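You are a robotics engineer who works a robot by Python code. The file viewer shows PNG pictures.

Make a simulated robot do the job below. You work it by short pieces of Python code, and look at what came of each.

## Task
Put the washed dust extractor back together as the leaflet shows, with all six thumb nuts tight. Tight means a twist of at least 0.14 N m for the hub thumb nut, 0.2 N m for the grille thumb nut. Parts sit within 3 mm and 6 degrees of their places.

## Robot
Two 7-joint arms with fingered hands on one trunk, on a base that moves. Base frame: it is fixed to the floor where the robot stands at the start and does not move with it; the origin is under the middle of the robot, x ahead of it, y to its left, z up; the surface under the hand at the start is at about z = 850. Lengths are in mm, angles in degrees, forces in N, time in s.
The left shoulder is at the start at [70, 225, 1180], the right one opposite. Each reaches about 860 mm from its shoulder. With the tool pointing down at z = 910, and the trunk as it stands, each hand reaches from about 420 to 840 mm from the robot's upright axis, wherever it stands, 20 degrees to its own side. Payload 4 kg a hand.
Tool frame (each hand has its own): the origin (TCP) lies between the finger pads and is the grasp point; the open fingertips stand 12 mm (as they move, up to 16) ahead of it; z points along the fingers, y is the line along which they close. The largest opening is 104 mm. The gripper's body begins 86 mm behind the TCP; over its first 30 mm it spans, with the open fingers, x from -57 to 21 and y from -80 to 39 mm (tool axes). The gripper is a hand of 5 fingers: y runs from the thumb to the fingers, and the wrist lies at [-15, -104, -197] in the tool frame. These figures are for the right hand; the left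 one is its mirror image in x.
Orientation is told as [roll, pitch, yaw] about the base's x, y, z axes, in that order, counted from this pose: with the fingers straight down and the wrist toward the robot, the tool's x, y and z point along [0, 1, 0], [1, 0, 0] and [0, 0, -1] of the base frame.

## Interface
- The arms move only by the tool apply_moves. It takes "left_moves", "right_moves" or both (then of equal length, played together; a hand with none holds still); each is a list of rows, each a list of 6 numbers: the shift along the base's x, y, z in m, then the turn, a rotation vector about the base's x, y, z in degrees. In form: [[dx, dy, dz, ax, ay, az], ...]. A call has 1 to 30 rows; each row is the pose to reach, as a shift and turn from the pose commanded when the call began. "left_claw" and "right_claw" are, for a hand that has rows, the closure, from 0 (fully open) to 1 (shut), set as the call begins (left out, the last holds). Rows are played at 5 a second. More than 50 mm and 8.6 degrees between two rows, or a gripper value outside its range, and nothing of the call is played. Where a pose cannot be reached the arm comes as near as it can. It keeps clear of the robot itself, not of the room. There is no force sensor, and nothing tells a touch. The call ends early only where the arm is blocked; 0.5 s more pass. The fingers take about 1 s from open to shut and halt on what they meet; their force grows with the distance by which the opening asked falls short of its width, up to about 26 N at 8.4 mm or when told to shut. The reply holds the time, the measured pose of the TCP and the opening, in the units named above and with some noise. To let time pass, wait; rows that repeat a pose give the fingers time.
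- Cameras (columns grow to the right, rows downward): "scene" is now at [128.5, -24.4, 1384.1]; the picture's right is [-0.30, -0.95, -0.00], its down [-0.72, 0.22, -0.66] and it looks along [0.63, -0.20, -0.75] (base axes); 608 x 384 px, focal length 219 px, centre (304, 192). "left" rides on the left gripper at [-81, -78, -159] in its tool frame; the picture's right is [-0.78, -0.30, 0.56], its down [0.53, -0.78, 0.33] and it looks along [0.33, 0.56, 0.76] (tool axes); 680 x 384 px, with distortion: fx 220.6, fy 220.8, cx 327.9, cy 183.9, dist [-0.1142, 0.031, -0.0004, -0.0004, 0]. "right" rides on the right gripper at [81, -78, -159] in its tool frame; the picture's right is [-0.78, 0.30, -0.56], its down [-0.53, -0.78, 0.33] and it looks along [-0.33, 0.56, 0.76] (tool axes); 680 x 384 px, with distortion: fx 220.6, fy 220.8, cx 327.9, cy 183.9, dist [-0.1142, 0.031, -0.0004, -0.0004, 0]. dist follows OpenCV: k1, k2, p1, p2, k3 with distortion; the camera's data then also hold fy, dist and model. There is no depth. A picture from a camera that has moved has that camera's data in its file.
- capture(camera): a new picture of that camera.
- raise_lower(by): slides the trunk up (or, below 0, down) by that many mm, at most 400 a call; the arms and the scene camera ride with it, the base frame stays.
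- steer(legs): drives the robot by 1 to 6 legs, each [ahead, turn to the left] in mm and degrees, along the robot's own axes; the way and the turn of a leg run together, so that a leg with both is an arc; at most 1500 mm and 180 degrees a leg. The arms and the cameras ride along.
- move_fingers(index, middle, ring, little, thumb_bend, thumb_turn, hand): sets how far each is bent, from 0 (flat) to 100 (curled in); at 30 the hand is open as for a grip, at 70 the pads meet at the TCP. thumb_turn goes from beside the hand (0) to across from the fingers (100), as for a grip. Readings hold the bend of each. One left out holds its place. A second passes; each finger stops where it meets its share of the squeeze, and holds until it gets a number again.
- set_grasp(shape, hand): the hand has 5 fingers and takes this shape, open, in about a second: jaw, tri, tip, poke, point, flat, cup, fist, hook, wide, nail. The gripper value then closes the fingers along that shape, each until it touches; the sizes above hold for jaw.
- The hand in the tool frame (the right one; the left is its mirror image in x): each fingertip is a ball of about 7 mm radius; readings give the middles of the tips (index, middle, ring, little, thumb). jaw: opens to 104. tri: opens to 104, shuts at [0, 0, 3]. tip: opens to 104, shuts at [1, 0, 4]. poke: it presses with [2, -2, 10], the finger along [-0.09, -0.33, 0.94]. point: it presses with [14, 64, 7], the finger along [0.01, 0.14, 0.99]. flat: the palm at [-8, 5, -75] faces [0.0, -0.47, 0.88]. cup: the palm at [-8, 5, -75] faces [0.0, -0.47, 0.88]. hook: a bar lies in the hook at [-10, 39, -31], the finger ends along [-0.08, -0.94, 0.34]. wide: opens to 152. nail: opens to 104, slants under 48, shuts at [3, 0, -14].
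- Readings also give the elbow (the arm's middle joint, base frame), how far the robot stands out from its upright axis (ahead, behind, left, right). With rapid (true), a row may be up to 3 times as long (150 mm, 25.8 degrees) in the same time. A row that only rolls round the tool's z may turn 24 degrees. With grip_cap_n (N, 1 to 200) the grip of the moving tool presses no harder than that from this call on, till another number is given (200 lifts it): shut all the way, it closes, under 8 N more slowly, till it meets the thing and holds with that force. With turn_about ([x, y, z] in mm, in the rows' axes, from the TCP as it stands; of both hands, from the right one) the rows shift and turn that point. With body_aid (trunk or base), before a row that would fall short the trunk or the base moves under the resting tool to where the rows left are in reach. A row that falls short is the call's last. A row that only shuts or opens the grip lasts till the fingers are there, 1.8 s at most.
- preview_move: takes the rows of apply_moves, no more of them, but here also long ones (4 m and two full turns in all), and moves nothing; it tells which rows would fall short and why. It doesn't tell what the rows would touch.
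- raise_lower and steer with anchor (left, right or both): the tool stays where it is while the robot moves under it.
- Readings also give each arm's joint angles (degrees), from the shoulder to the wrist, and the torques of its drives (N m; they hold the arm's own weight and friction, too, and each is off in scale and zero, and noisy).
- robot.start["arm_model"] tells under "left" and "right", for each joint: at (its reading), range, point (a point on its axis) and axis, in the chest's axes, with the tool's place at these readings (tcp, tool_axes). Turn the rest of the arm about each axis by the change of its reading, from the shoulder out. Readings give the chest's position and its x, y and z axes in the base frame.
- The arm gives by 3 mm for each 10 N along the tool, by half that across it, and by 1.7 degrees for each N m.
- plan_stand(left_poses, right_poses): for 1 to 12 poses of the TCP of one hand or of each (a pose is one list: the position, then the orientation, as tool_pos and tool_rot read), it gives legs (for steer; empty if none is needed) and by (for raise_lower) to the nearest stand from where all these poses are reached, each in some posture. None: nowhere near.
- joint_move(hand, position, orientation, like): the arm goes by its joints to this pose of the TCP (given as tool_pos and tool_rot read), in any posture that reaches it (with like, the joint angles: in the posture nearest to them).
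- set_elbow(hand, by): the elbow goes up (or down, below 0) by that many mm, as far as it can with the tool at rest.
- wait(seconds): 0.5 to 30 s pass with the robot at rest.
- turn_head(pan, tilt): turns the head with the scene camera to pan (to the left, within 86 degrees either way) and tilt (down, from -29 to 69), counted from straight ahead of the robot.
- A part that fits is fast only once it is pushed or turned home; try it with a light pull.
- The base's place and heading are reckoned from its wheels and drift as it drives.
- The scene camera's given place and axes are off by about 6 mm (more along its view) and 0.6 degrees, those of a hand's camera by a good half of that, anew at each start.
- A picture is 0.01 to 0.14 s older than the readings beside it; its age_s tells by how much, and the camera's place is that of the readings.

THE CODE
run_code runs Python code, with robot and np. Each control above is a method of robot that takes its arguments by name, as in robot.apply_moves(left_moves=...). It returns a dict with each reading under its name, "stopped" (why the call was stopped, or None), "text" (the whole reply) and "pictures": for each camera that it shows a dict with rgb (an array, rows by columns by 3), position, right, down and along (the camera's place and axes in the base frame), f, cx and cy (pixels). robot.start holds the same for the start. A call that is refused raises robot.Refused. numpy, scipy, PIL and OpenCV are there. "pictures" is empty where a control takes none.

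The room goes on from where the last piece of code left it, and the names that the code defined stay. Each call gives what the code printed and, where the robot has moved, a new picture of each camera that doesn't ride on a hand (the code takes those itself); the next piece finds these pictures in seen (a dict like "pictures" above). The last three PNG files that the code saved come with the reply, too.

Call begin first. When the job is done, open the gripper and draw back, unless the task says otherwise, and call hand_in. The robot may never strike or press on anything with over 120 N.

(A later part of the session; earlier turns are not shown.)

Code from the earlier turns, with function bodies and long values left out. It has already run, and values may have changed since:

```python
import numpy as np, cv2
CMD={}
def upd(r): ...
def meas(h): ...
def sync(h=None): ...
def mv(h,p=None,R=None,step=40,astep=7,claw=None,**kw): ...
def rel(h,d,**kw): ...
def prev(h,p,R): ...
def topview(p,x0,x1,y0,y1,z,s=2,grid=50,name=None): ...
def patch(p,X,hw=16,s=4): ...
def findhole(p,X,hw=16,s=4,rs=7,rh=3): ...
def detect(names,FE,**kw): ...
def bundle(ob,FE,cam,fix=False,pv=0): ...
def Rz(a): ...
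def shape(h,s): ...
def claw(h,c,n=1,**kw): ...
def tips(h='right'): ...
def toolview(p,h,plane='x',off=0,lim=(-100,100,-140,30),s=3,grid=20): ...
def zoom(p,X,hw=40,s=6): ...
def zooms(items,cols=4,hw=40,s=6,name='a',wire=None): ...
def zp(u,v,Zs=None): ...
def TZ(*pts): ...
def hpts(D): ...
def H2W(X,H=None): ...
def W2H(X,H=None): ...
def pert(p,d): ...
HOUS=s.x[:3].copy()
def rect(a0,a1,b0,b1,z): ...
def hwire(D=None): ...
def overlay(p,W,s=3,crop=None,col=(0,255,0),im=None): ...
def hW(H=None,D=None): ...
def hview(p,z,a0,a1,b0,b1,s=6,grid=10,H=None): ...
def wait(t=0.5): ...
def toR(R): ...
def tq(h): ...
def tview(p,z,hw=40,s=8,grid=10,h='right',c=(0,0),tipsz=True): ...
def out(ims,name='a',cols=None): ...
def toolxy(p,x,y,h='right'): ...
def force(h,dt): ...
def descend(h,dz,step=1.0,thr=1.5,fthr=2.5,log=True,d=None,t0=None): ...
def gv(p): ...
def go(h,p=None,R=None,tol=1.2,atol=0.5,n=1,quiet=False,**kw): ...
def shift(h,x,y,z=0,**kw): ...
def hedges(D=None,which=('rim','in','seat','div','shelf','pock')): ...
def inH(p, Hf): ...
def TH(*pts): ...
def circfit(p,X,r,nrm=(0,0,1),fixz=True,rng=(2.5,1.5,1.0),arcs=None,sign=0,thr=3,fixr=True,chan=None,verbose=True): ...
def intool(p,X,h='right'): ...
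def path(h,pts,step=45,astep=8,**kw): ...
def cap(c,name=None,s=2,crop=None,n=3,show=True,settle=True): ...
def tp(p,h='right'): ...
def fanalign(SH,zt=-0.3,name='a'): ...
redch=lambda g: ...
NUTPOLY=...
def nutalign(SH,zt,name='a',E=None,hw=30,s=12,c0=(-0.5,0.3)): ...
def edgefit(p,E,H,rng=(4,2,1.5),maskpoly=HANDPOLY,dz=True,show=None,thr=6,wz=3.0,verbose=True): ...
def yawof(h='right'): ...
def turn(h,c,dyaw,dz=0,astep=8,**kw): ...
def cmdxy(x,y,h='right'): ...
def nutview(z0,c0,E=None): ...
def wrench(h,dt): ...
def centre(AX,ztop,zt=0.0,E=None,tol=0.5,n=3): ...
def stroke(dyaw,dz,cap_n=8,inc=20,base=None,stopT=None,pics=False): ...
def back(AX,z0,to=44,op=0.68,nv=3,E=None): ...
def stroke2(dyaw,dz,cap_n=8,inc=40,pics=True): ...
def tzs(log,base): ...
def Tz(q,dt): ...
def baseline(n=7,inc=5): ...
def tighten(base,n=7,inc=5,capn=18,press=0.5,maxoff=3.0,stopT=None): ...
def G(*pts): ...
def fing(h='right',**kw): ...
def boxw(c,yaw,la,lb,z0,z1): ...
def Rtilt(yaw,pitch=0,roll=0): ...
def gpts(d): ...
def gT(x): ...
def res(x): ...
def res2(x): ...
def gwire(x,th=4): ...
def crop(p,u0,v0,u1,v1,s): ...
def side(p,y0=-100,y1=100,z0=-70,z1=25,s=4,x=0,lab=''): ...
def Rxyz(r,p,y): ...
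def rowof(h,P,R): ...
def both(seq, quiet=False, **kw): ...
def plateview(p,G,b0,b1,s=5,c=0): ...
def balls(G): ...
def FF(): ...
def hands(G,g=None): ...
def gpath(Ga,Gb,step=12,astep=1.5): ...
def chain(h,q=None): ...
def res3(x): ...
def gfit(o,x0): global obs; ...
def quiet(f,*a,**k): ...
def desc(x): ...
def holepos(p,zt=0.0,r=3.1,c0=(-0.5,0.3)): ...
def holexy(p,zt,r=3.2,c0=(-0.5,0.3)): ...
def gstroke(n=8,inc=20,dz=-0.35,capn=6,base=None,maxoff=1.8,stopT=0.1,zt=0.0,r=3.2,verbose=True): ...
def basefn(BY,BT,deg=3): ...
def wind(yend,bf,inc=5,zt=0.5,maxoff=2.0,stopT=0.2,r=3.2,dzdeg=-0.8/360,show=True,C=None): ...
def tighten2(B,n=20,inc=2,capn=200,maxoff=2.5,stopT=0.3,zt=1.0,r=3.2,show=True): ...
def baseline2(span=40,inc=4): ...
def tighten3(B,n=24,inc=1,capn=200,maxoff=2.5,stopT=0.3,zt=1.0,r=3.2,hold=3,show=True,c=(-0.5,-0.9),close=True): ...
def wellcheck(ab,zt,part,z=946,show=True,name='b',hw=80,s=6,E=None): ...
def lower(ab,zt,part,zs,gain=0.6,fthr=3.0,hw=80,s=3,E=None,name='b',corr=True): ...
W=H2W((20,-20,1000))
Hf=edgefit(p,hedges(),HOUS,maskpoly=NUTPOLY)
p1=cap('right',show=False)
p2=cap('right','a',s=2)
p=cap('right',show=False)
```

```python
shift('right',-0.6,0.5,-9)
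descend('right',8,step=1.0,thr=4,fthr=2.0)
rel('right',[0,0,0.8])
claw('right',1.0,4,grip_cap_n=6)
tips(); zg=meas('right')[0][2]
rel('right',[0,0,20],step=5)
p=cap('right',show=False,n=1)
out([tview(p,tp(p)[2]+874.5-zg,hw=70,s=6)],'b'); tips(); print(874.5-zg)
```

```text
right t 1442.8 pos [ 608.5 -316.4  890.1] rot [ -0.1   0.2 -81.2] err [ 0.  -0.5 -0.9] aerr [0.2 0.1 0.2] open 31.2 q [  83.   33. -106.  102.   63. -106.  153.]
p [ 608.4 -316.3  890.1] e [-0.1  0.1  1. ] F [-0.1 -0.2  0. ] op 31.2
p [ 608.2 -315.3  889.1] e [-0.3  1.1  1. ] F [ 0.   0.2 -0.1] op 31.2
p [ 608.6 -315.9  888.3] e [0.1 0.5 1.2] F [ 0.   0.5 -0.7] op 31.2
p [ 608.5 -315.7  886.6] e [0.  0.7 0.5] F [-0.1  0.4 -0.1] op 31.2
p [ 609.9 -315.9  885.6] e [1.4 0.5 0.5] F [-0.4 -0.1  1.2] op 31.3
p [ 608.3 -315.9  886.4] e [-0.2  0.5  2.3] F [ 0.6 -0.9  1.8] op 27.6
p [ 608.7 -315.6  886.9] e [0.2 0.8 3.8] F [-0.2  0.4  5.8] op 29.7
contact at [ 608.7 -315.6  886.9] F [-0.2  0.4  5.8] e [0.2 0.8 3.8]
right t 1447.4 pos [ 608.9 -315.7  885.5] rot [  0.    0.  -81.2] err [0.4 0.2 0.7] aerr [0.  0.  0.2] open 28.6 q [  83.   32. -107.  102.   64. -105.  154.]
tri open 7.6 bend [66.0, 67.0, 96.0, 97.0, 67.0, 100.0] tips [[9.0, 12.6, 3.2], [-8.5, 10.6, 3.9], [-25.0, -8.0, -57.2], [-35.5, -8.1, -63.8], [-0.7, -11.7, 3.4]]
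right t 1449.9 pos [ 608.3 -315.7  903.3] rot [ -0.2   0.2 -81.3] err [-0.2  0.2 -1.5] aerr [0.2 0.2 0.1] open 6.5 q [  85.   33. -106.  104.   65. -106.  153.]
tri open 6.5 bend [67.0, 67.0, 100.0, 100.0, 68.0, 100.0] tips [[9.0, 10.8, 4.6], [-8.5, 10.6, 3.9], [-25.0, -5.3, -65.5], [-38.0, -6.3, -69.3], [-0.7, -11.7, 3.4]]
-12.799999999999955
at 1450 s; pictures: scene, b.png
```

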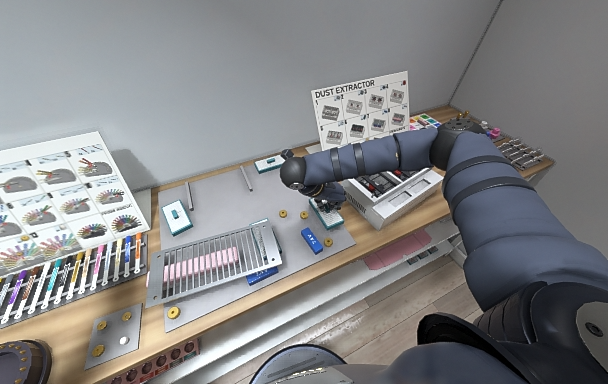

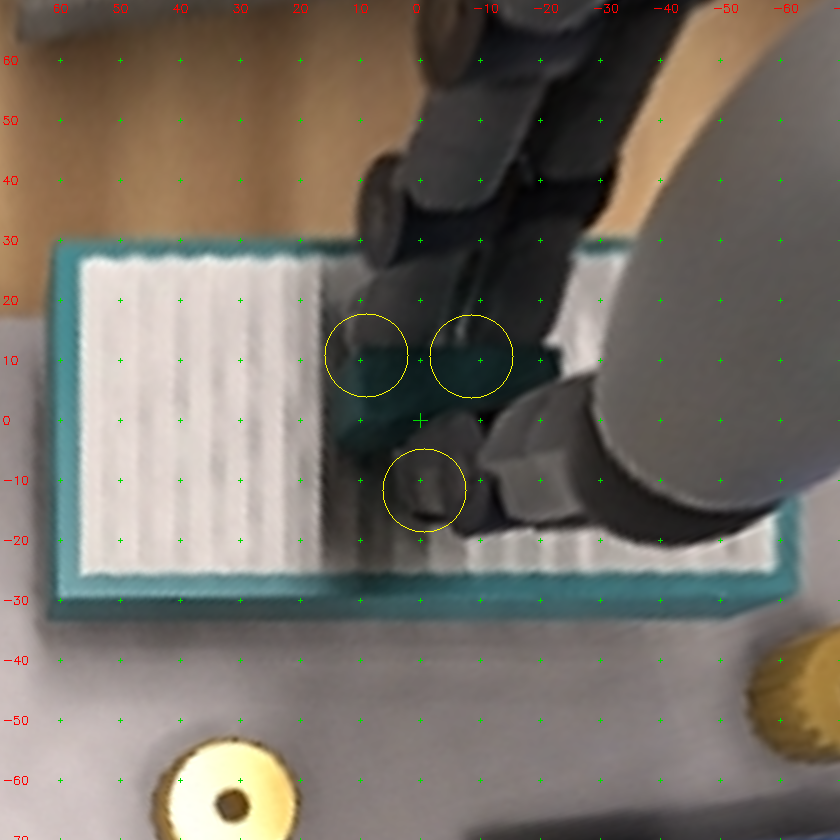

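```python
FZ=-11.8
def carry_to(ab,yaw,z1,zhi=1010,via=(),step=30):
    W=H2W((ab[0],ab[1],1000)); P=CMD['right'][0]; y0=yawof('right')
    pts=[(np.array([P[0],P[1],zhi]),[0,0,y0])]+[(np.array(v[0],float),[0,0,v[1]]) for v in via]+[(np.array([W[0],W[1],zhi]),[0,0,yaw]),(np.array([W[0],W[1],z1]),[0,0,yaw])]
    path('right',pts,step=step,astep=6)
carry_to((0,-97),-72.4,980)
d,p=wellcheck((0,-97),FZ,(-0.5,-0.2),show=False)
shift('right',d[0],d[1],-3)
d,p=wellcheck((0,-97),FZ,(-0.5,-0.2),show=True); tips()
```

```text
right t 1454.3 pos [ 695.2 -653.4  977.9] rot [ -0.3   0.5 -72.6] err [ 1.5 -1.4 -2.1] aerr [ 0.4  0.4 -0.2] open 6.9 q [ 102.   61. -117.   77.   62.  -76.   96.]
fit [ 662.8 -560.2   17.6    1. ] target in tool [ -3.2  -1.5 -32. ] d [-2.7 -1.3] tcp z 978.0 yaw rel -90.21
right t 1455.4 pos [ 692.3 -651.6  976. ] rot [ -0.2   0.4 -72.6] err [ 1.6  0.  -1. ] aerr [ 0.3  0.3 -0.2] open 6.8 q [ 101.   62. -117.   78.   61.  -76.   96.]
fit [ 663.3 -560.1   17.6    1.7] target in tool [ -0.1   0.9 -30.1] d [0.4 1.1] tcp z 976.1 yaw rel -90.19
tri open 6.8 bend [67.0, 67.0, 100.0, 100.0, 67.0, 100.0] tips [[8.4, 9.7, 4.0], [-8.5, 10.6, 3.9], [-25.0, -4.3, -66.1], [-36.6, -5.8, -71.1], [0.1, -12.3, 2.9]]
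at 1456 s; pictures: scene, b.png
```

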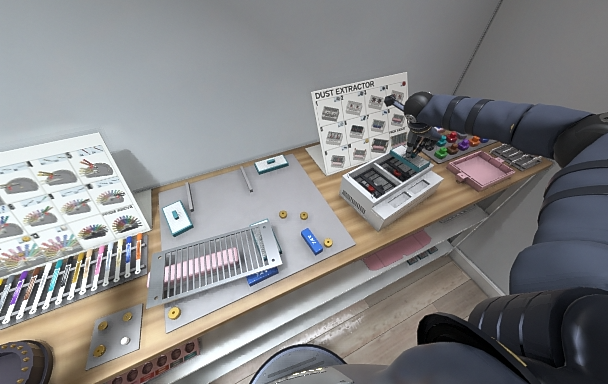

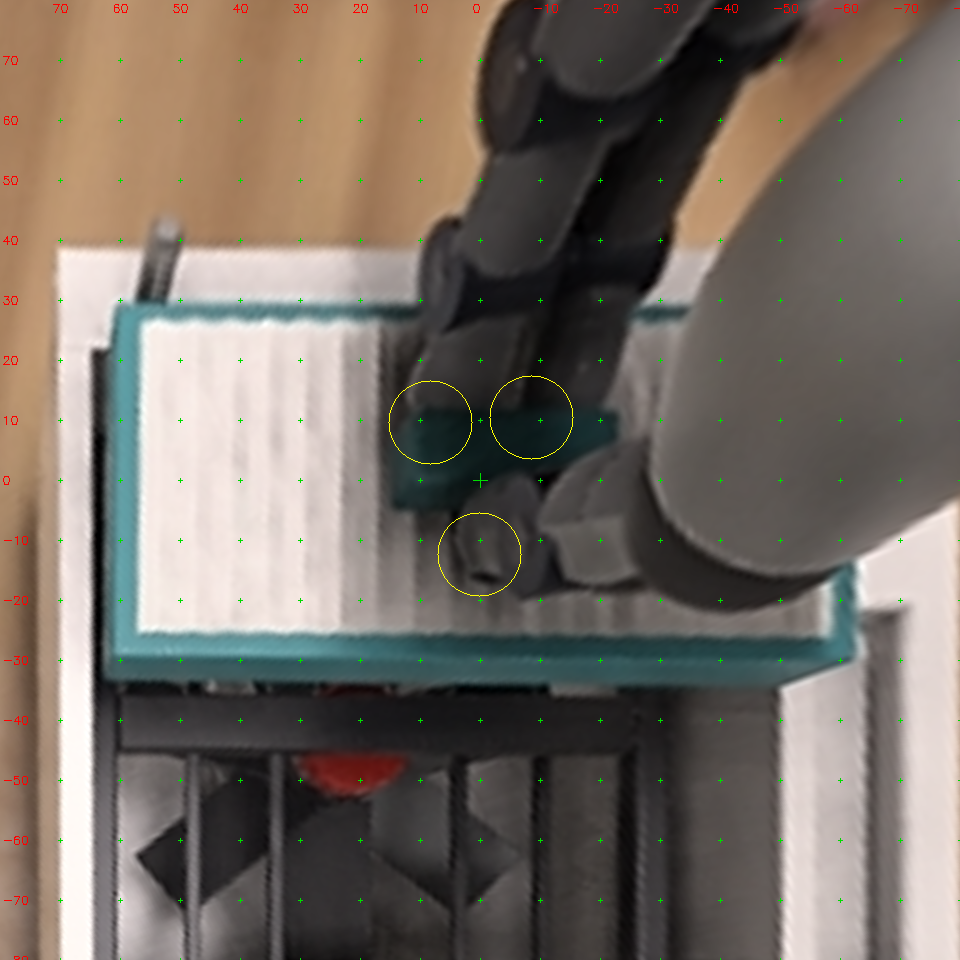

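```python
turn('right',cmdxy(0,0),0.55)
shift('right',0.5,0.5,-1)
p=lower((0,-96.7),FZ,(-0.7,0.0),[0,-2,-3,-4,-6,-7,-6,-3],fthr=2.5,hw=70,s=3)
```

```text
right t 1456.9 pos [ 691.9 -651.9  974.9] rot [ -0.2   0.4 -71.8] err [ 0.5  0.  -1.1] aerr [0.3 0.3 0.1] open 6.8 q [ 101.   62. -117.   79.   61.  -75.   96.]
F [ 0.6 -0.4 -0.3] cmd 976.0 op 6.8 fit [ 663.1 -559.5   17.6    1.2] target in tool [  0.6  -0.4 -28.4] d [ 1.3 -0.4] tcp z 974.4 yaw rel -89.38
F [-0.1  0.1  0.4] cmd 974.0 op 6.8 fit [ 663.6 -559.8   17.6    0.9] target in tool [  0.4   1.  -26.7] d [1.1 1. ] tcp z 972.7 yaw rel -89.38
F [ 0.2 -0.1 -0.3] cmd 971.0 op 6.8 fit [ 663.4 -559.7   17.6    0.8] target in tool [ -0.5   0.5 -23.4] d [0.2 0.5] tcp z 969.4 yaw rel -89.39
F [0.1 0.2 0.1] cmd 967.0 op 6.8 fit [ 663.2 -559.2   17.6    1.4] target in tool [ -0.8   0.2 -20.5] d [-0.1  0.2] tcp z 966.5 yaw rel -89.43
F [0.3 0.3 0.1] cmd 961.0 op 6.8 fit [ 663.2 -560.1   17.6    1.2] target in tool [ -1.1  -0.1 -13.7] d [-0.4 -0.1] tcp z 959.7 yaw rel -89.41
F [0.3 0.3 0.2] cmd 954.0 op 7.0 fit [ 663.2 -559.9   17.6    0.6] target in tool [-0.6  0.2 -6.4] d [0.1 0.2] tcp z 952.4 yaw rel -89.41
F [ 0.4  0.4 -0.1] cmd 948.0 op 7.2 fit [ 662.8 -559.7   17.6    0.6] target in tool [-0.8  0.2 -0.3] d [-0.1  0.2] tcp z 946.3 yaw rel -89.42
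F [0.4 1.7 2.9] cmd 945.0 op 7.3 fit [ 663.3 -559.9   17.6    1.2] target in tool [-0.6  0.3  0.9] d [0.1 0.3] tcp z 945.1 yaw rel -89.38
force
at 1466 s; pictures: scene, b.png
```

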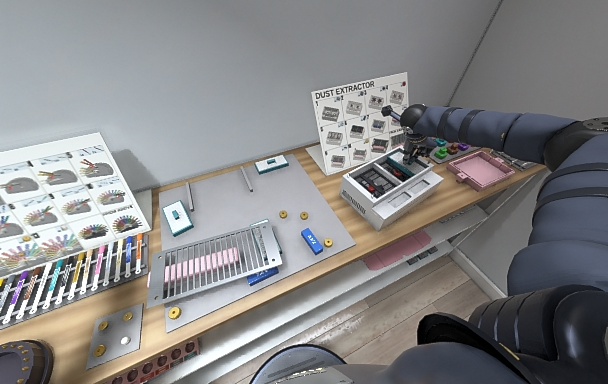

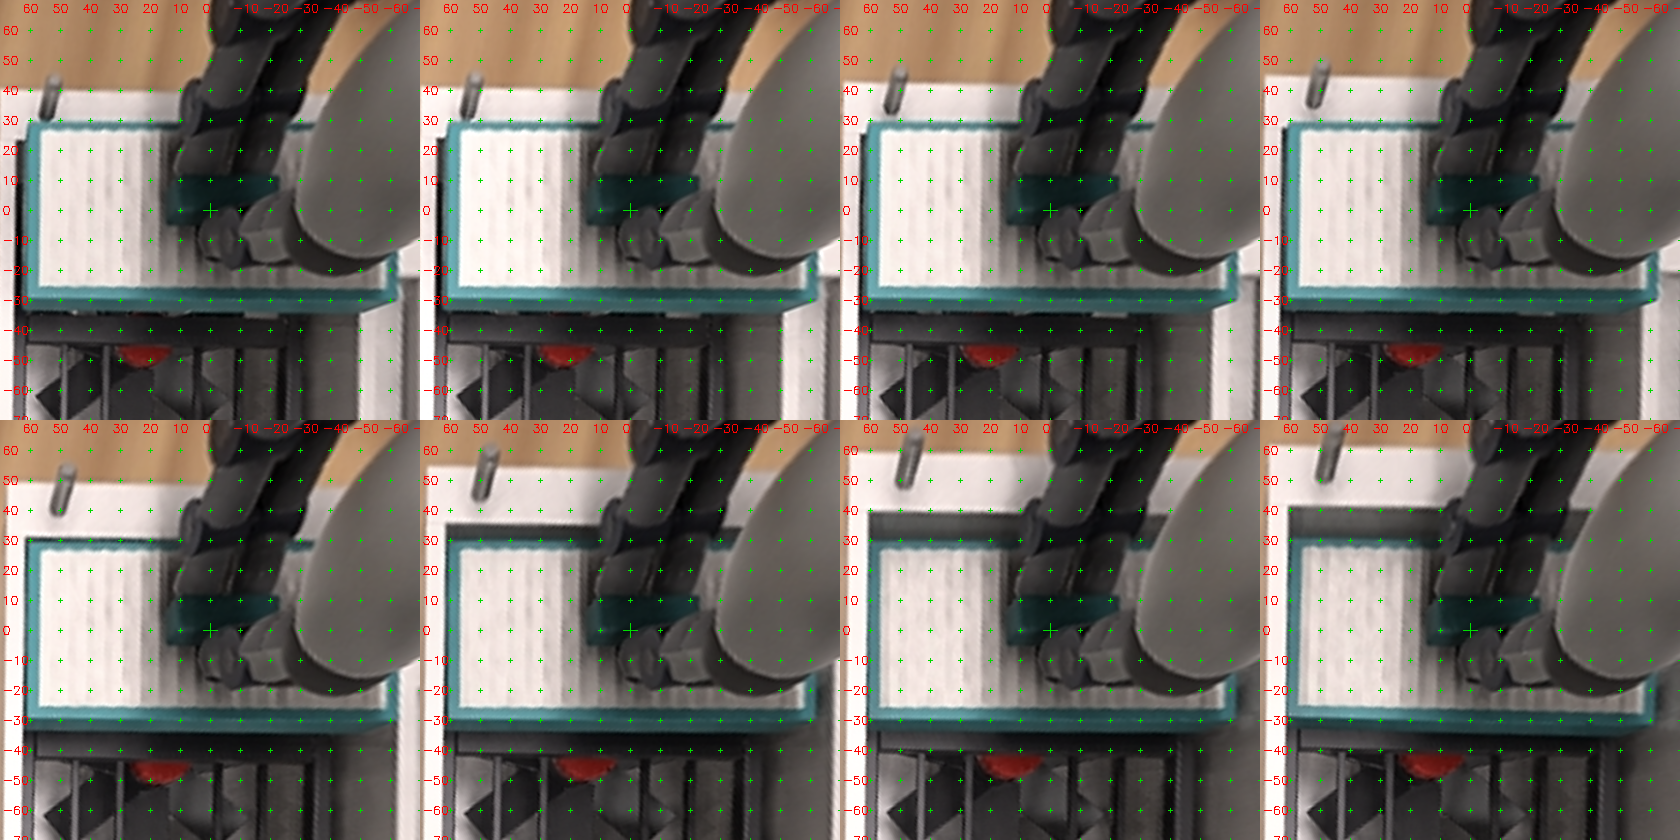

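```python
claw('right',0.8,2)
rel('right',[0,0,18],step=6); rel('right',[0,0,50])
mv('right',[700,-400,1020],Rtilt(-20))
mv('right',[820,-250,980],Rtilt(8))
p=cap('right','a',s=2)
out([topview(p,840,1020,-290,-110,874.5,s=5,grid=10),topview(p,840,1020,-290,-110,855,s=5,grid=10)],'b')
print(prev('right',[905,-200,886],Rtilt(10))['text'])
```

```text
right t 1468.5 pos [ 692.4 -651.9  961.5] rot [ -0.2   0.3 -71.7] err [-0.4  0.6 -1.5] aerr [0.2 0.3 0.2] open 22.9 q [  99.   62. -116.   78.   60.  -74.   96.]
right t 1469.4 pos [ 691.9 -650.9 1012.5] rot [ -0.2   0.3 -71.8] err [-0.9  1.6 -0.5] aerr [0.2 0.3 0.1] open 22.1 q [ 106.   63. -116.   79.   62.  -79.   93.]
right t 1471.5 pos [ 701.1 -401.8 1020.2] rot [ -0.3   0.4 -19.9] err [ 1.1 -1.8  0.2] aerr [-0.1  0.5  0.1] open 22.1 q [ 108.   55. -115.  106.   60.  -67.   78.]
right t 1473.0 pos [ 820.6 -248.5  978.6] rot [0.  0.2 8.2] err [ 0.6  1.5 -1.4] aerr [-0.   0.2  0.2] open 22.1 q [  95.   28. -108.   73.   72.  -48.   47.]
right hand would fall short: row 2 (row 2: the arm is stretched; short by 4.0 mm and 0.0 degrees; the last pose is in reach with the trunk moved by -50.0 mm; with body_aid the robot looks for a place from which the rows are in reach)
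right fingertips at the last pose, as now bent (base frame): [[921.0, -189.0, 881.0], [924.0, -204.0, 881.0], [903.0, -225.0, 940.0], [904.0, -236.0, 947.0], [886.0, -203.0, 882.0]]
right hand would fall short: row 2 (row 2: the arm is stretched; short by 4.0 mm and 0.0 degrees; the last pose is in reach with the trunk moved by -50.0 mm; with body_aid the robot looks for a place from which the rows are in reach)
right fingertips at the last pose, as now bent (base frame): [[921.0, -189.0, 881.0], [924.0, -204.0, 881.0], [903.0, -225.0, 940.0], [904.0, -236.0, 947.0], [886.0, -203.0, 882.0]]
at 1473 s; pictures: scene, a.png, b.png
```

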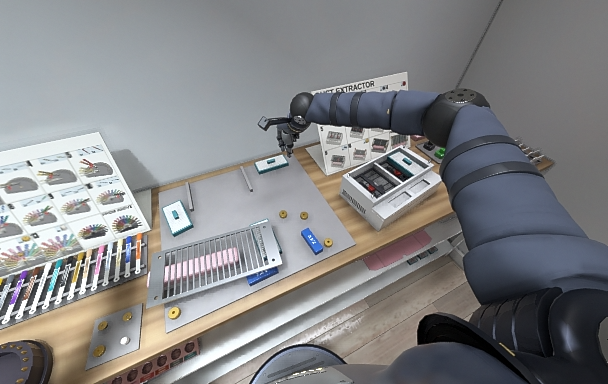

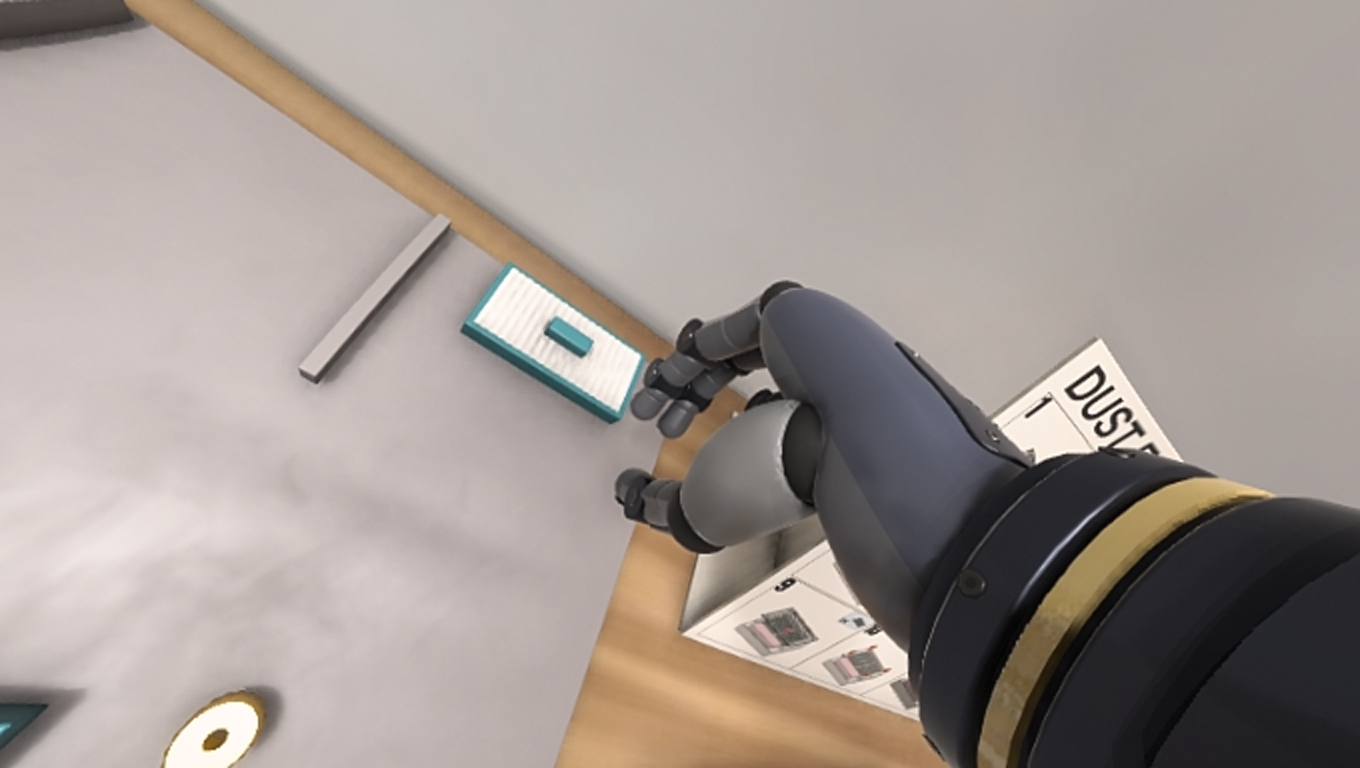

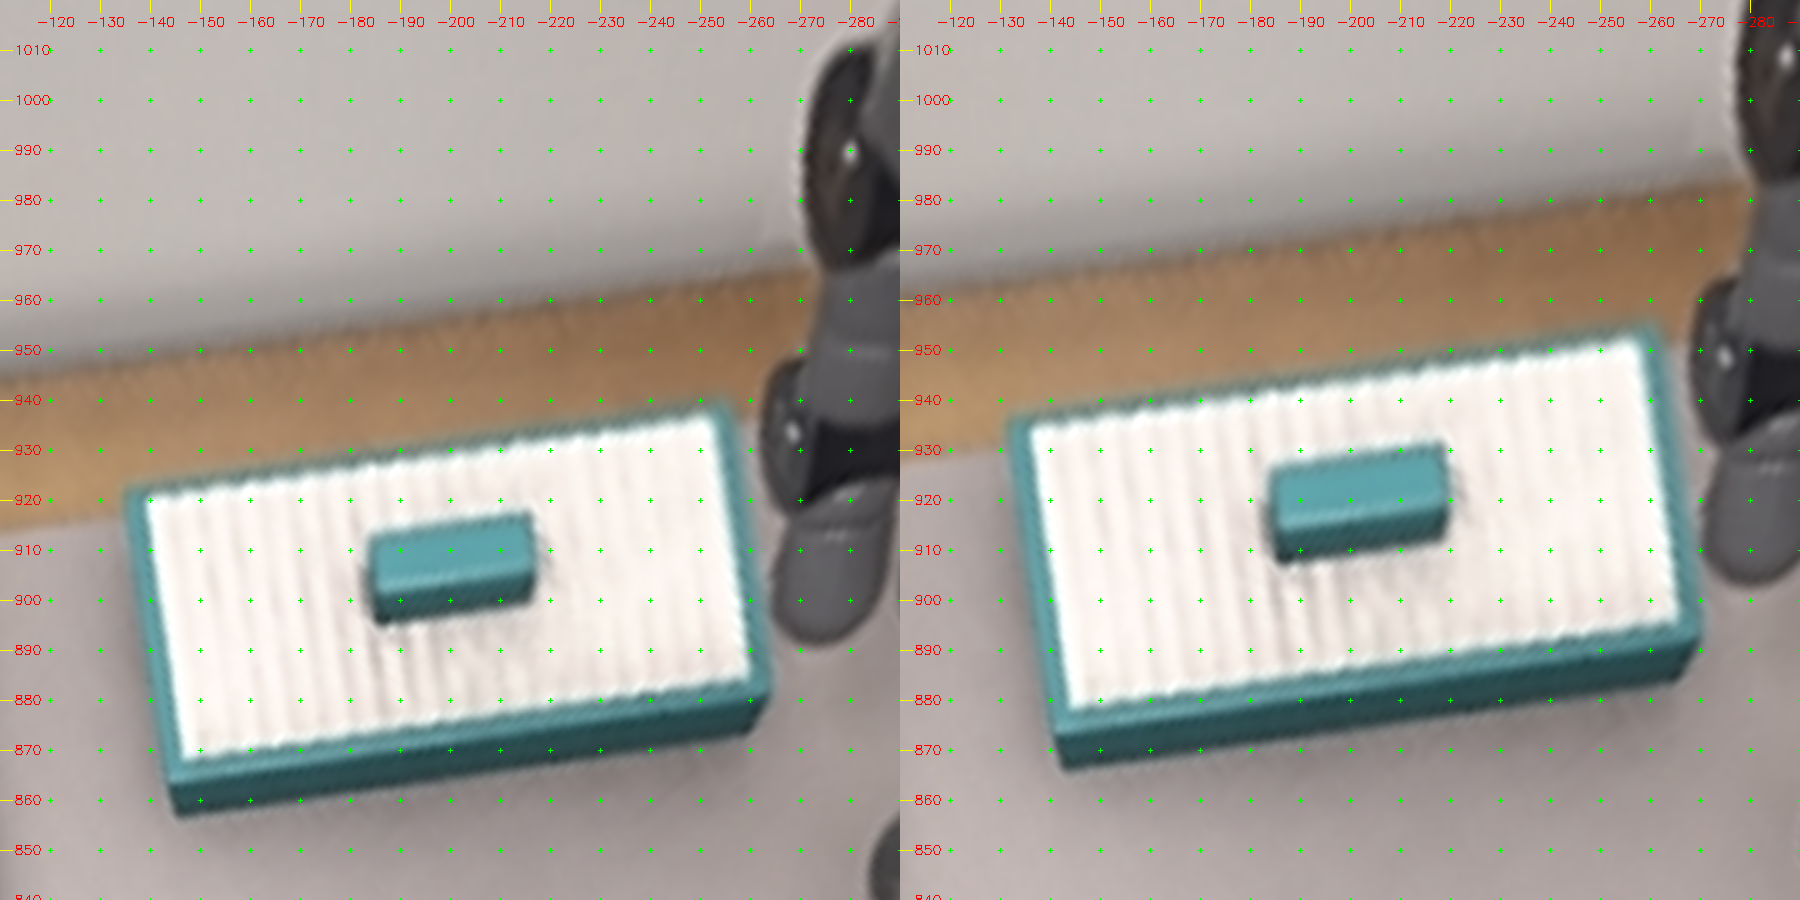

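```python
rel('right',[-20,0,60])
r=robot.raise_lower(by=-80); upd(r); sync('right'); sync('left')
print(r['stopped'],r['chest position'])
claw('right',0.72,1,grip_cap_n=6)
print(prev('right',[902.4,-199.4,884],Rtilt(8.3))['text'][:200])
mv('right',[895,-200,950],Rtilt(8.3))
go('right',[902.4,-199.4,900],Rtilt(8.3))
p=cap('right',show=False); out([tview(p,874.5,hw=70,s=6)],'a')
```

```text
right t 1474.3 pos [ 798.5 -249.  1038.9] rot [ 0.  -0.1  8.1] err [-1.5  1.  -1.1] aerr [ 0.  -0.1  0.1] open 22.1 q [ 102.   32. -108.   80.   75.  -53.   49.]
None [115.0, -100.7, 1149.8]
every row is in reach
right fingertips at the last pose, as now bent (base frame): [[924.0, -188.0, 878.0], [926.0, -204.0, 878.0], [900.0, -225.0, 937.0], [901.0, -236.0, 944.0], [881.0, -202.0, 879.0]]
every row is in reach
right fingertips at the last pose, as now bent (base frame): [[924.0, -188.0, 878.0], [926.0, -204.0, 878.0], [900.0, -225.0, 937.0], [901.0, -236.0, 944.0], [881.0, -202.0, 879.
right t 1478.1 pos [ 894.9 -199.1  947.8] rot [-0.4  0.3  8.1] err [-0.1  0.9 -2.2] aerr [-0.4  0.2 -0.2] open 28.7 q [  93.    8. -101.   37.   85.  -52.   26.]
right t 1480.1 pos [ 903.7 -199.8  898.7] rot [0.1 0.1 8.6] err [ 1.3 -0.4 -1.3] aerr [0.1 0.1 0.3] open 28.7 q [  88.    6. -100.   31.   84.  -48.   22.]
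at 1481 s; pictures: scene, a.png
```

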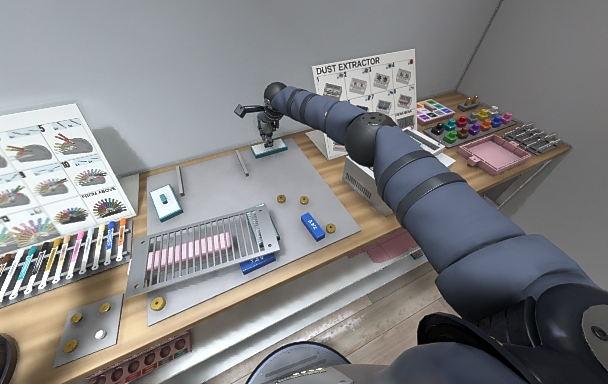

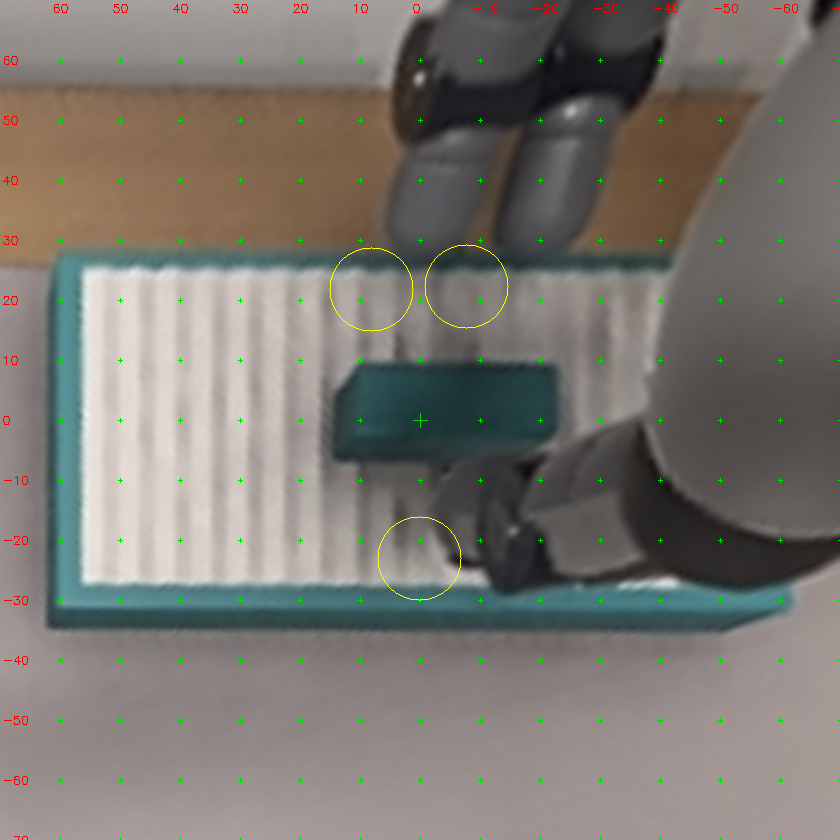

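```python
def pickfilter(dx,dy):
    shift('right',dx,dy,889-tp(cap('right',show=False,n=1))[2])
    descend('right',6,step=0.8,thr=4,fthr=1.6,log=False)
    rel('right',[0,0,0.6],quiet=True)
    claw('right',1.0,4,grip_cap_n=6)
    tips()
    rel('right',[0,0,20],step=5)
    p=cap('right',show=False,n=1)
    out([tview(p,tp(p)[2]+FZ,hw=70,s=6)],'b'); tips()
pickfilter(-0.7,-1.3)
```

```text
right t 1481.7 pos [ 900.2 -201.6  888.8] rot [0.1 0.1 8.6] err [-1.  -1.3 -1.3] aerr [0.1 0.1 0.3] open 28.7 q [  87.    6. -100.   32.   84.  -47.   23.]
contact at [ 901.1 -200.4  886. ] F [-0.7 -0.6  2.8] e [0.9 1.2 2. ]
tri open 8.0 bend [67.0, 67.0, 95.0, 96.0, 66.0, 100.0] tips [[9.0, 11.3, 4.1], [-8.8, 10.6, 4.0], [-25.2, -6.6, -55.0], [-36.0, -8.2, -61.7], [0.4, -12.7, 3.0]]
right t 1487.6 pos [ 901.5 -199.7  904.8] rot [0.1 0.1 8.6] err [ 0.3  0.6 -1.1] aerr [0.1 0.1 0.3] open 7.8 q [ 88.   7. -99.  33.  83. -48.  23.]
tri open 7.8 bend [67.0, 68.0, 100.0, 100.0, 67.0, 100.0] tips [[9.0, 11.3, 4.1], [-8.9, 10.0, 4.2], [-25.3, -5.1, -64.8], [-36.8, -5.4, -69.7], [-0.4, -11.8, 3.5]]
at 1488 s; pictures: scene, b.png
```

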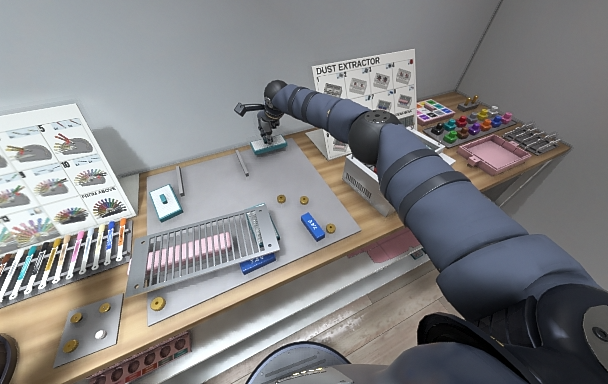

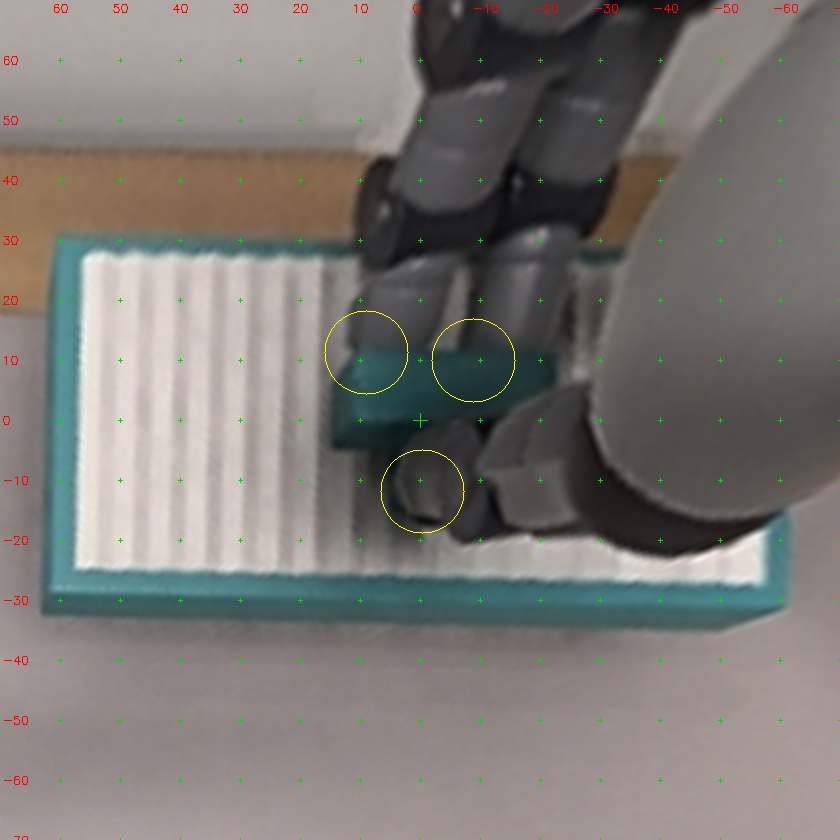

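```python
mv('right',[760,-230,945],Rtilt(0),step=30)
r=robot.raise_lower(by=70); upd(r); sync('right'); sync('left')
carry_to((0,-35.2),-71.2,979,zhi=1015,via=[((700,-400,1015),-40)])
d,p=wellcheck((0,-35.2),FZ,(-0.1,-0.2),show=False)
shift('right',0.8*d[0],0.8*d[1],-2)
d,p=wellcheck((0,-35.2),FZ,(-0.1,-0.2),show=True); tips()
```

```text
right t 1489.5 pos [ 760.  -231.4  943.8] rot [ 0.4 -0.1  0.1] err [ 0.  -1.4 -1.2] aerr [ 0.4 -0.1  0.1] open 7.9 q [ 104.   32. -111.   91.   66.  -58.   70.]
right t 1494.7 pos [ 673.8 -592.4  978.4] rot [ -0.4  -0.2 -71.2] err [-1.2  0.7 -0.6] aerr [-0.3  0.3 -0. ] open 5.8 q [ 108.   62. -122.   91.   61.  -82.  105.]
fit [ 663.5 -558.6   17.6    1. ] target in tool [ -0.3  -0.3 -32.6] d [-0.2 -0.1] tcp z 978.6 yaw rel -88.73
right t 1495.5 pos [ 673.9 -592.8  977.9] rot [ -0.2   0.2 -71.1] err [-1.   0.3  0.9] aerr [0.1 0.3 0.1] open 5.8 q [ 108.   62. -122.   91.   61.  -81.  105.]
fit [ 663.5 -559.8   17.6    1.3] target in tool [ -0.2   0.3 -32.2] d [-0.1  0.5] tcp z 978.2 yaw rel -88.73
tri open 5.8 bend [67.0, 67.0, 100.0, 100.0, 68.0, 100.0] tips [[9.3, 10.6, 4.4], [-9.5, 9.5, 4.9], [-24.6, -6.0, -66.5], [-36.8, -5.4, -69.7], [0.0, -11.6, 3.1]]
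at 1496 s; pictures: scene, b.png
```

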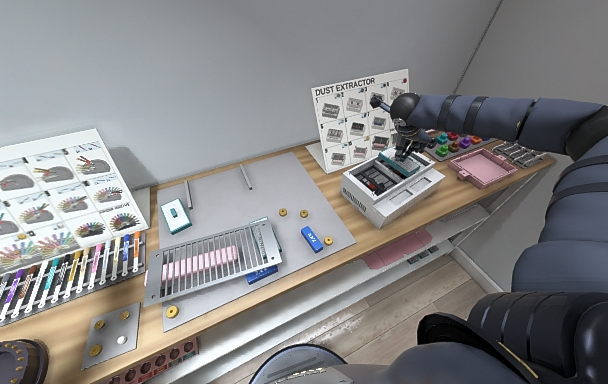

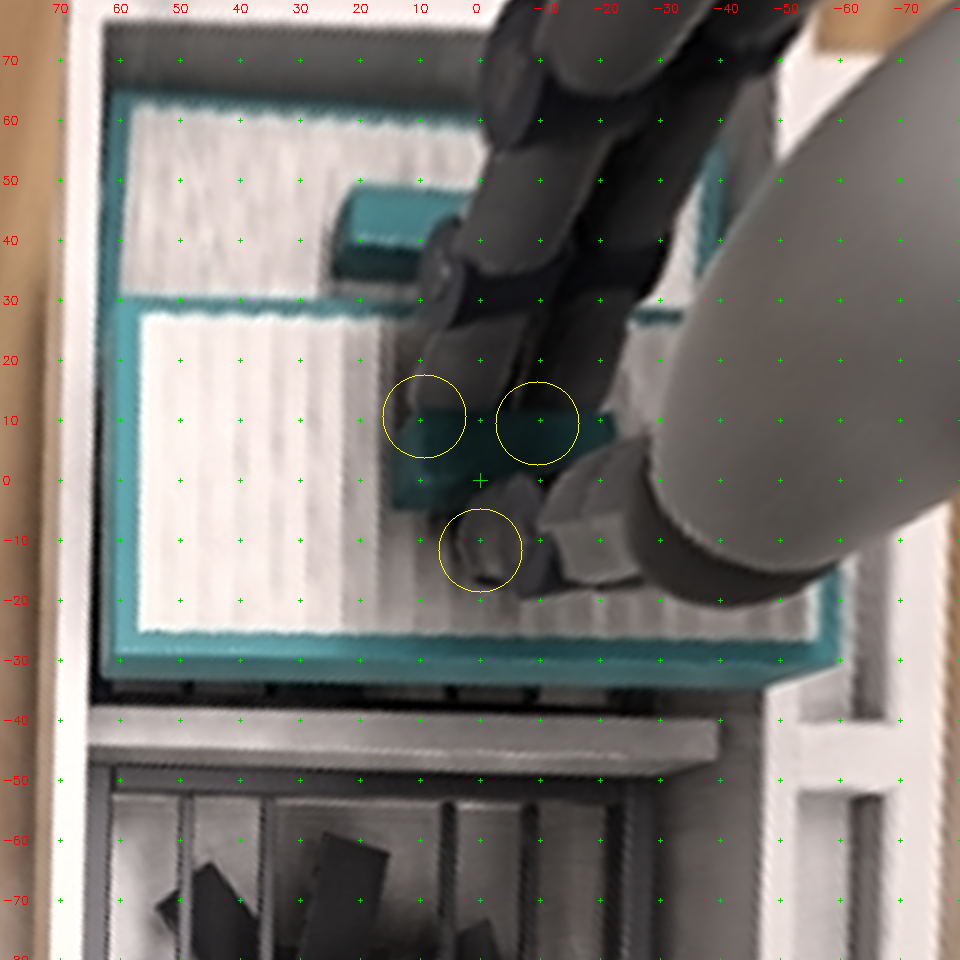

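```python
shift('right',0,-55,10)
p=cap('right',show=False); Hf=edgefit(p,hedges(),HOUS,maskpoly=NUTPOLY)
out([hview(p,933.3,-75,75,-140,0,s=6,H=Hf)],'b'); tips()
```

```text
right t 1496.9 pos [ 657.3 -540.6  987.4] rot [ -0.1   0.  -71.1] err [0.1 0.4 0.4] aerr [-0.   0.1  0.1] open 6.2 q [ 109.   60. -121.   99.   62.  -87.  112.]
fit [663.55, -560.31, 17.62, 1.95] n 421 inl 399 med 0.13
tri open 6.2 bend [68.0, 68.0, 100.0, 100.0, 68.0, 100.0] tips [[8.2, 9.4, 3.3], [-7.5, 9.6, 3.7], [-24.6, -6.0, -66.5], [-36.8, -5.4, -69.7], [-0.7, -13.6, 3.6]]
at 1497 s; pictures: scene, b.png
```

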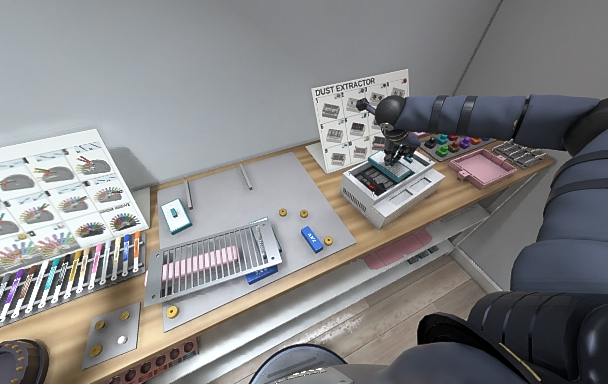

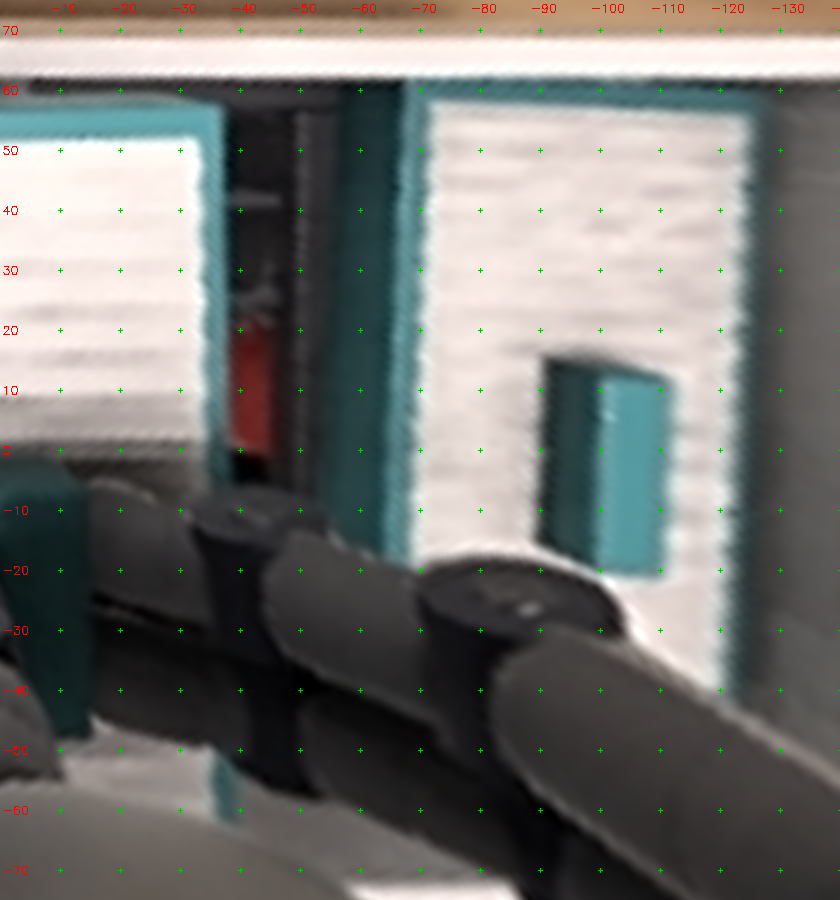

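```python
W=H2W((0,35.3,1000))
mv('right',[W[0],W[1],987],Rtilt(-71.2),step=20)
mv('right',[W[0],W[1],977],Rtilt(-71.2))
d,p=wellcheck((0,35.3),FZ,(0,-0.2),show=False)
shift('right',0.8*d[0],0.8*d[1],0)
d,p=wellcheck((0,35.3),FZ,(0,-0.2),show=True); tips()
```

```text
right t 1498.1 pos [ 652.3 -524.3  987.9] rot [ -0.2   0.1 -71.1] err [-1.4  1.6  0.9] aerr [0.  0.2 0.1] open 7.4 q [ 109.   59. -120.  102.   62.  -89.  115.]
right t 1498.7 pos [ 653.4 -525.5  978.9] rot [ -0.2   0.1 -71.1] err [-0.3  0.4  1.9] aerr [0.  0.2 0.1] open 7.4 q [ 108.   59. -121.  101.   62.  -88.  116.]
fit [ 663.8 -560.    17.6    2.1] target in tool [ -0.4   0.6 -32.7] d [-0.4  0.8] tcp z 978.7 yaw rel -88.77
right t 1499.7 pos [ 653.3 -527.3  978.4] rot [ -0.2   0.2 -71.1] err [-0.3 -0.7  1.4] aerr [0.1 0.3 0.1] open 6.8 q [ 108.   59. -121.  101.   62.  -88.  115.]
fit [ 663.4 -559.9   17.6    1.7] target in tool [  0.1  -0.4 -32.9] d [ 0.1 -0.2] tcp z 978.9 yaw rel -88.77
tri open 6.8 bend [67.0, 67.0, 100.0, 100.0, 67.0, 100.0] tips [[8.1, 10.1, 3.8], [-7.5, 9.6, 3.7], [-24.6, -6.0, -66.5], [-36.8, -5.4, -69.7], [-0.1, -12.0, 3.7]]
at 1500 s; pictures: scene, b.png
```

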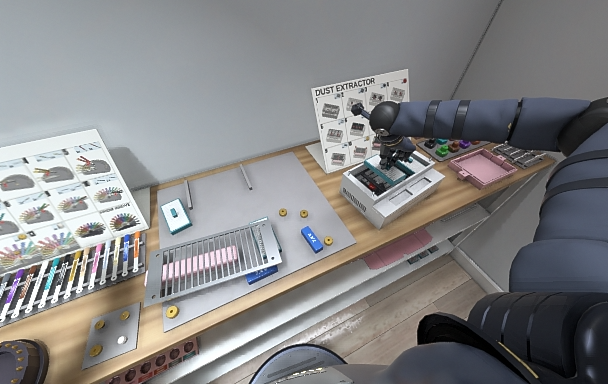

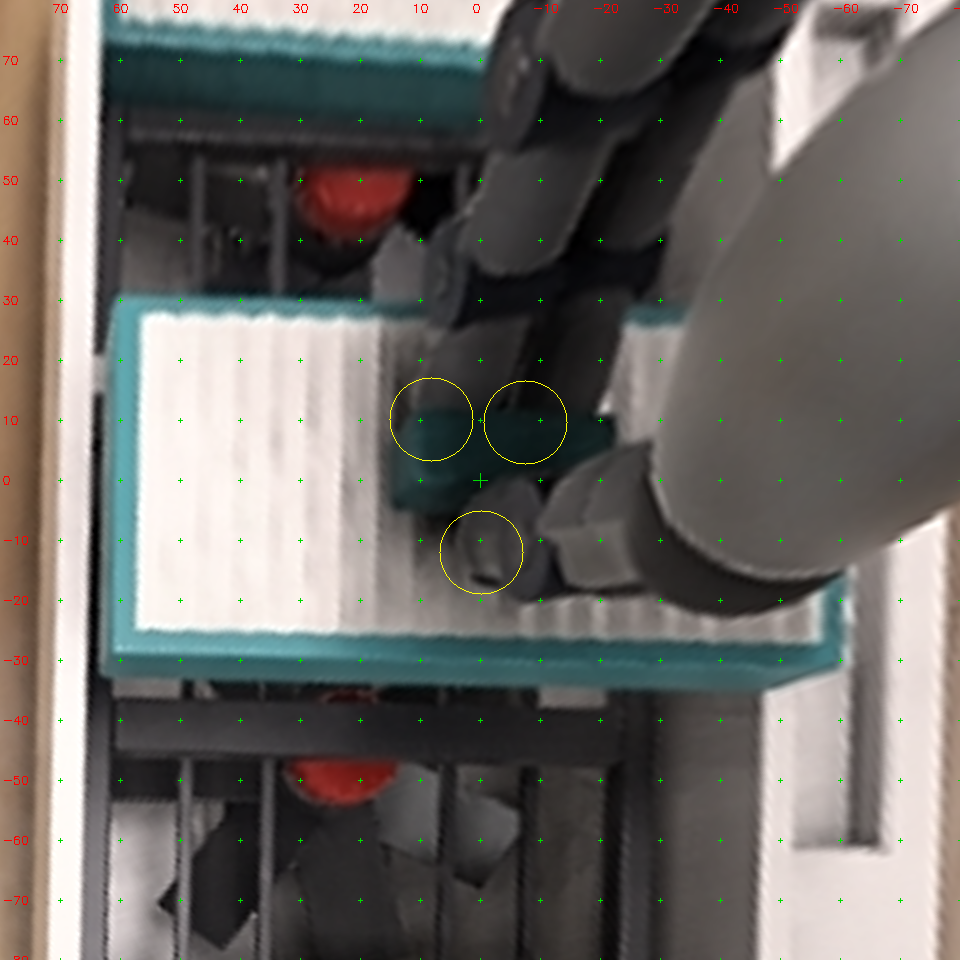

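```python
p=lower((0,35.0),FZ,(0,-0.2),[-3,-3,-4,-5,-6,-6,-3],fthr=2.0,hw=70,s=3)
z=tp(p)[2]-p['Hf'][3]+1.4
print('z',z)
```

```text
F [-0.6  0.1  0.2] cmd 974.0 op 6.8 fit [ 663.3 -559.8   17.6    1.1] target in tool [  0.1  -0.1 -28.7] d [0.1 0.1] tcp z 974.7 yaw rel -88.76
F [-0.6  0.2  0.3] cmd 971.0 op 6.8 fit [ 663.8 -559.6   17.6    0.8] target in tool [ -0.1  -0.1 -25. ] d [-0.1  0.1] tcp z 971.0 yaw rel -88.74
F [-0.3  0.   0.1] cmd 967.0 op 6.8 fit [ 663.8 -560.1   17.5    1.2] target in tool [  0.3   0.3 -21.6] d [0.3 0.5] tcp z 967.6 yaw rel -88.74
F [-0.7  0.3  0.7] cmd 962.0 op 6.8 fit [ 663.6 -559.7   17.5    1.5] target in tool [  0.4  -0.7 -17.5] d [ 0.4 -0.5] tcp z 963.5 yaw rel -88.76
F [-0.3  0.6  0.5] cmd 956.0 op 6.8 fit [ 664.3 -559.2   17.6    2. ] target in tool [  0.1   0.8 -12.1] d [0.1 1. ] tcp z 958.1 yaw rel -88.76
F [ 0.5  0.2 -0.3] cmd 950.0 op 6.8 fit [ 664.2 -559.6   17.5    1.4] target in tool [ 0.2 -0.6 -4.9] d [ 0.2 -0.4] tcp z 950.9 yaw rel -88.74
F [-0.4  0.5  0.5] cmd 947.0 op 6.8 fit [ 664.5 -559.8   17.5    1.1] target in tool [-0.6  0.1 -1.5] d [-0.6  0.3] tcp z 947.5 yaw rel -88.75
z 947.7990517448817
at 1508 s; pictures: scene, b.png
```

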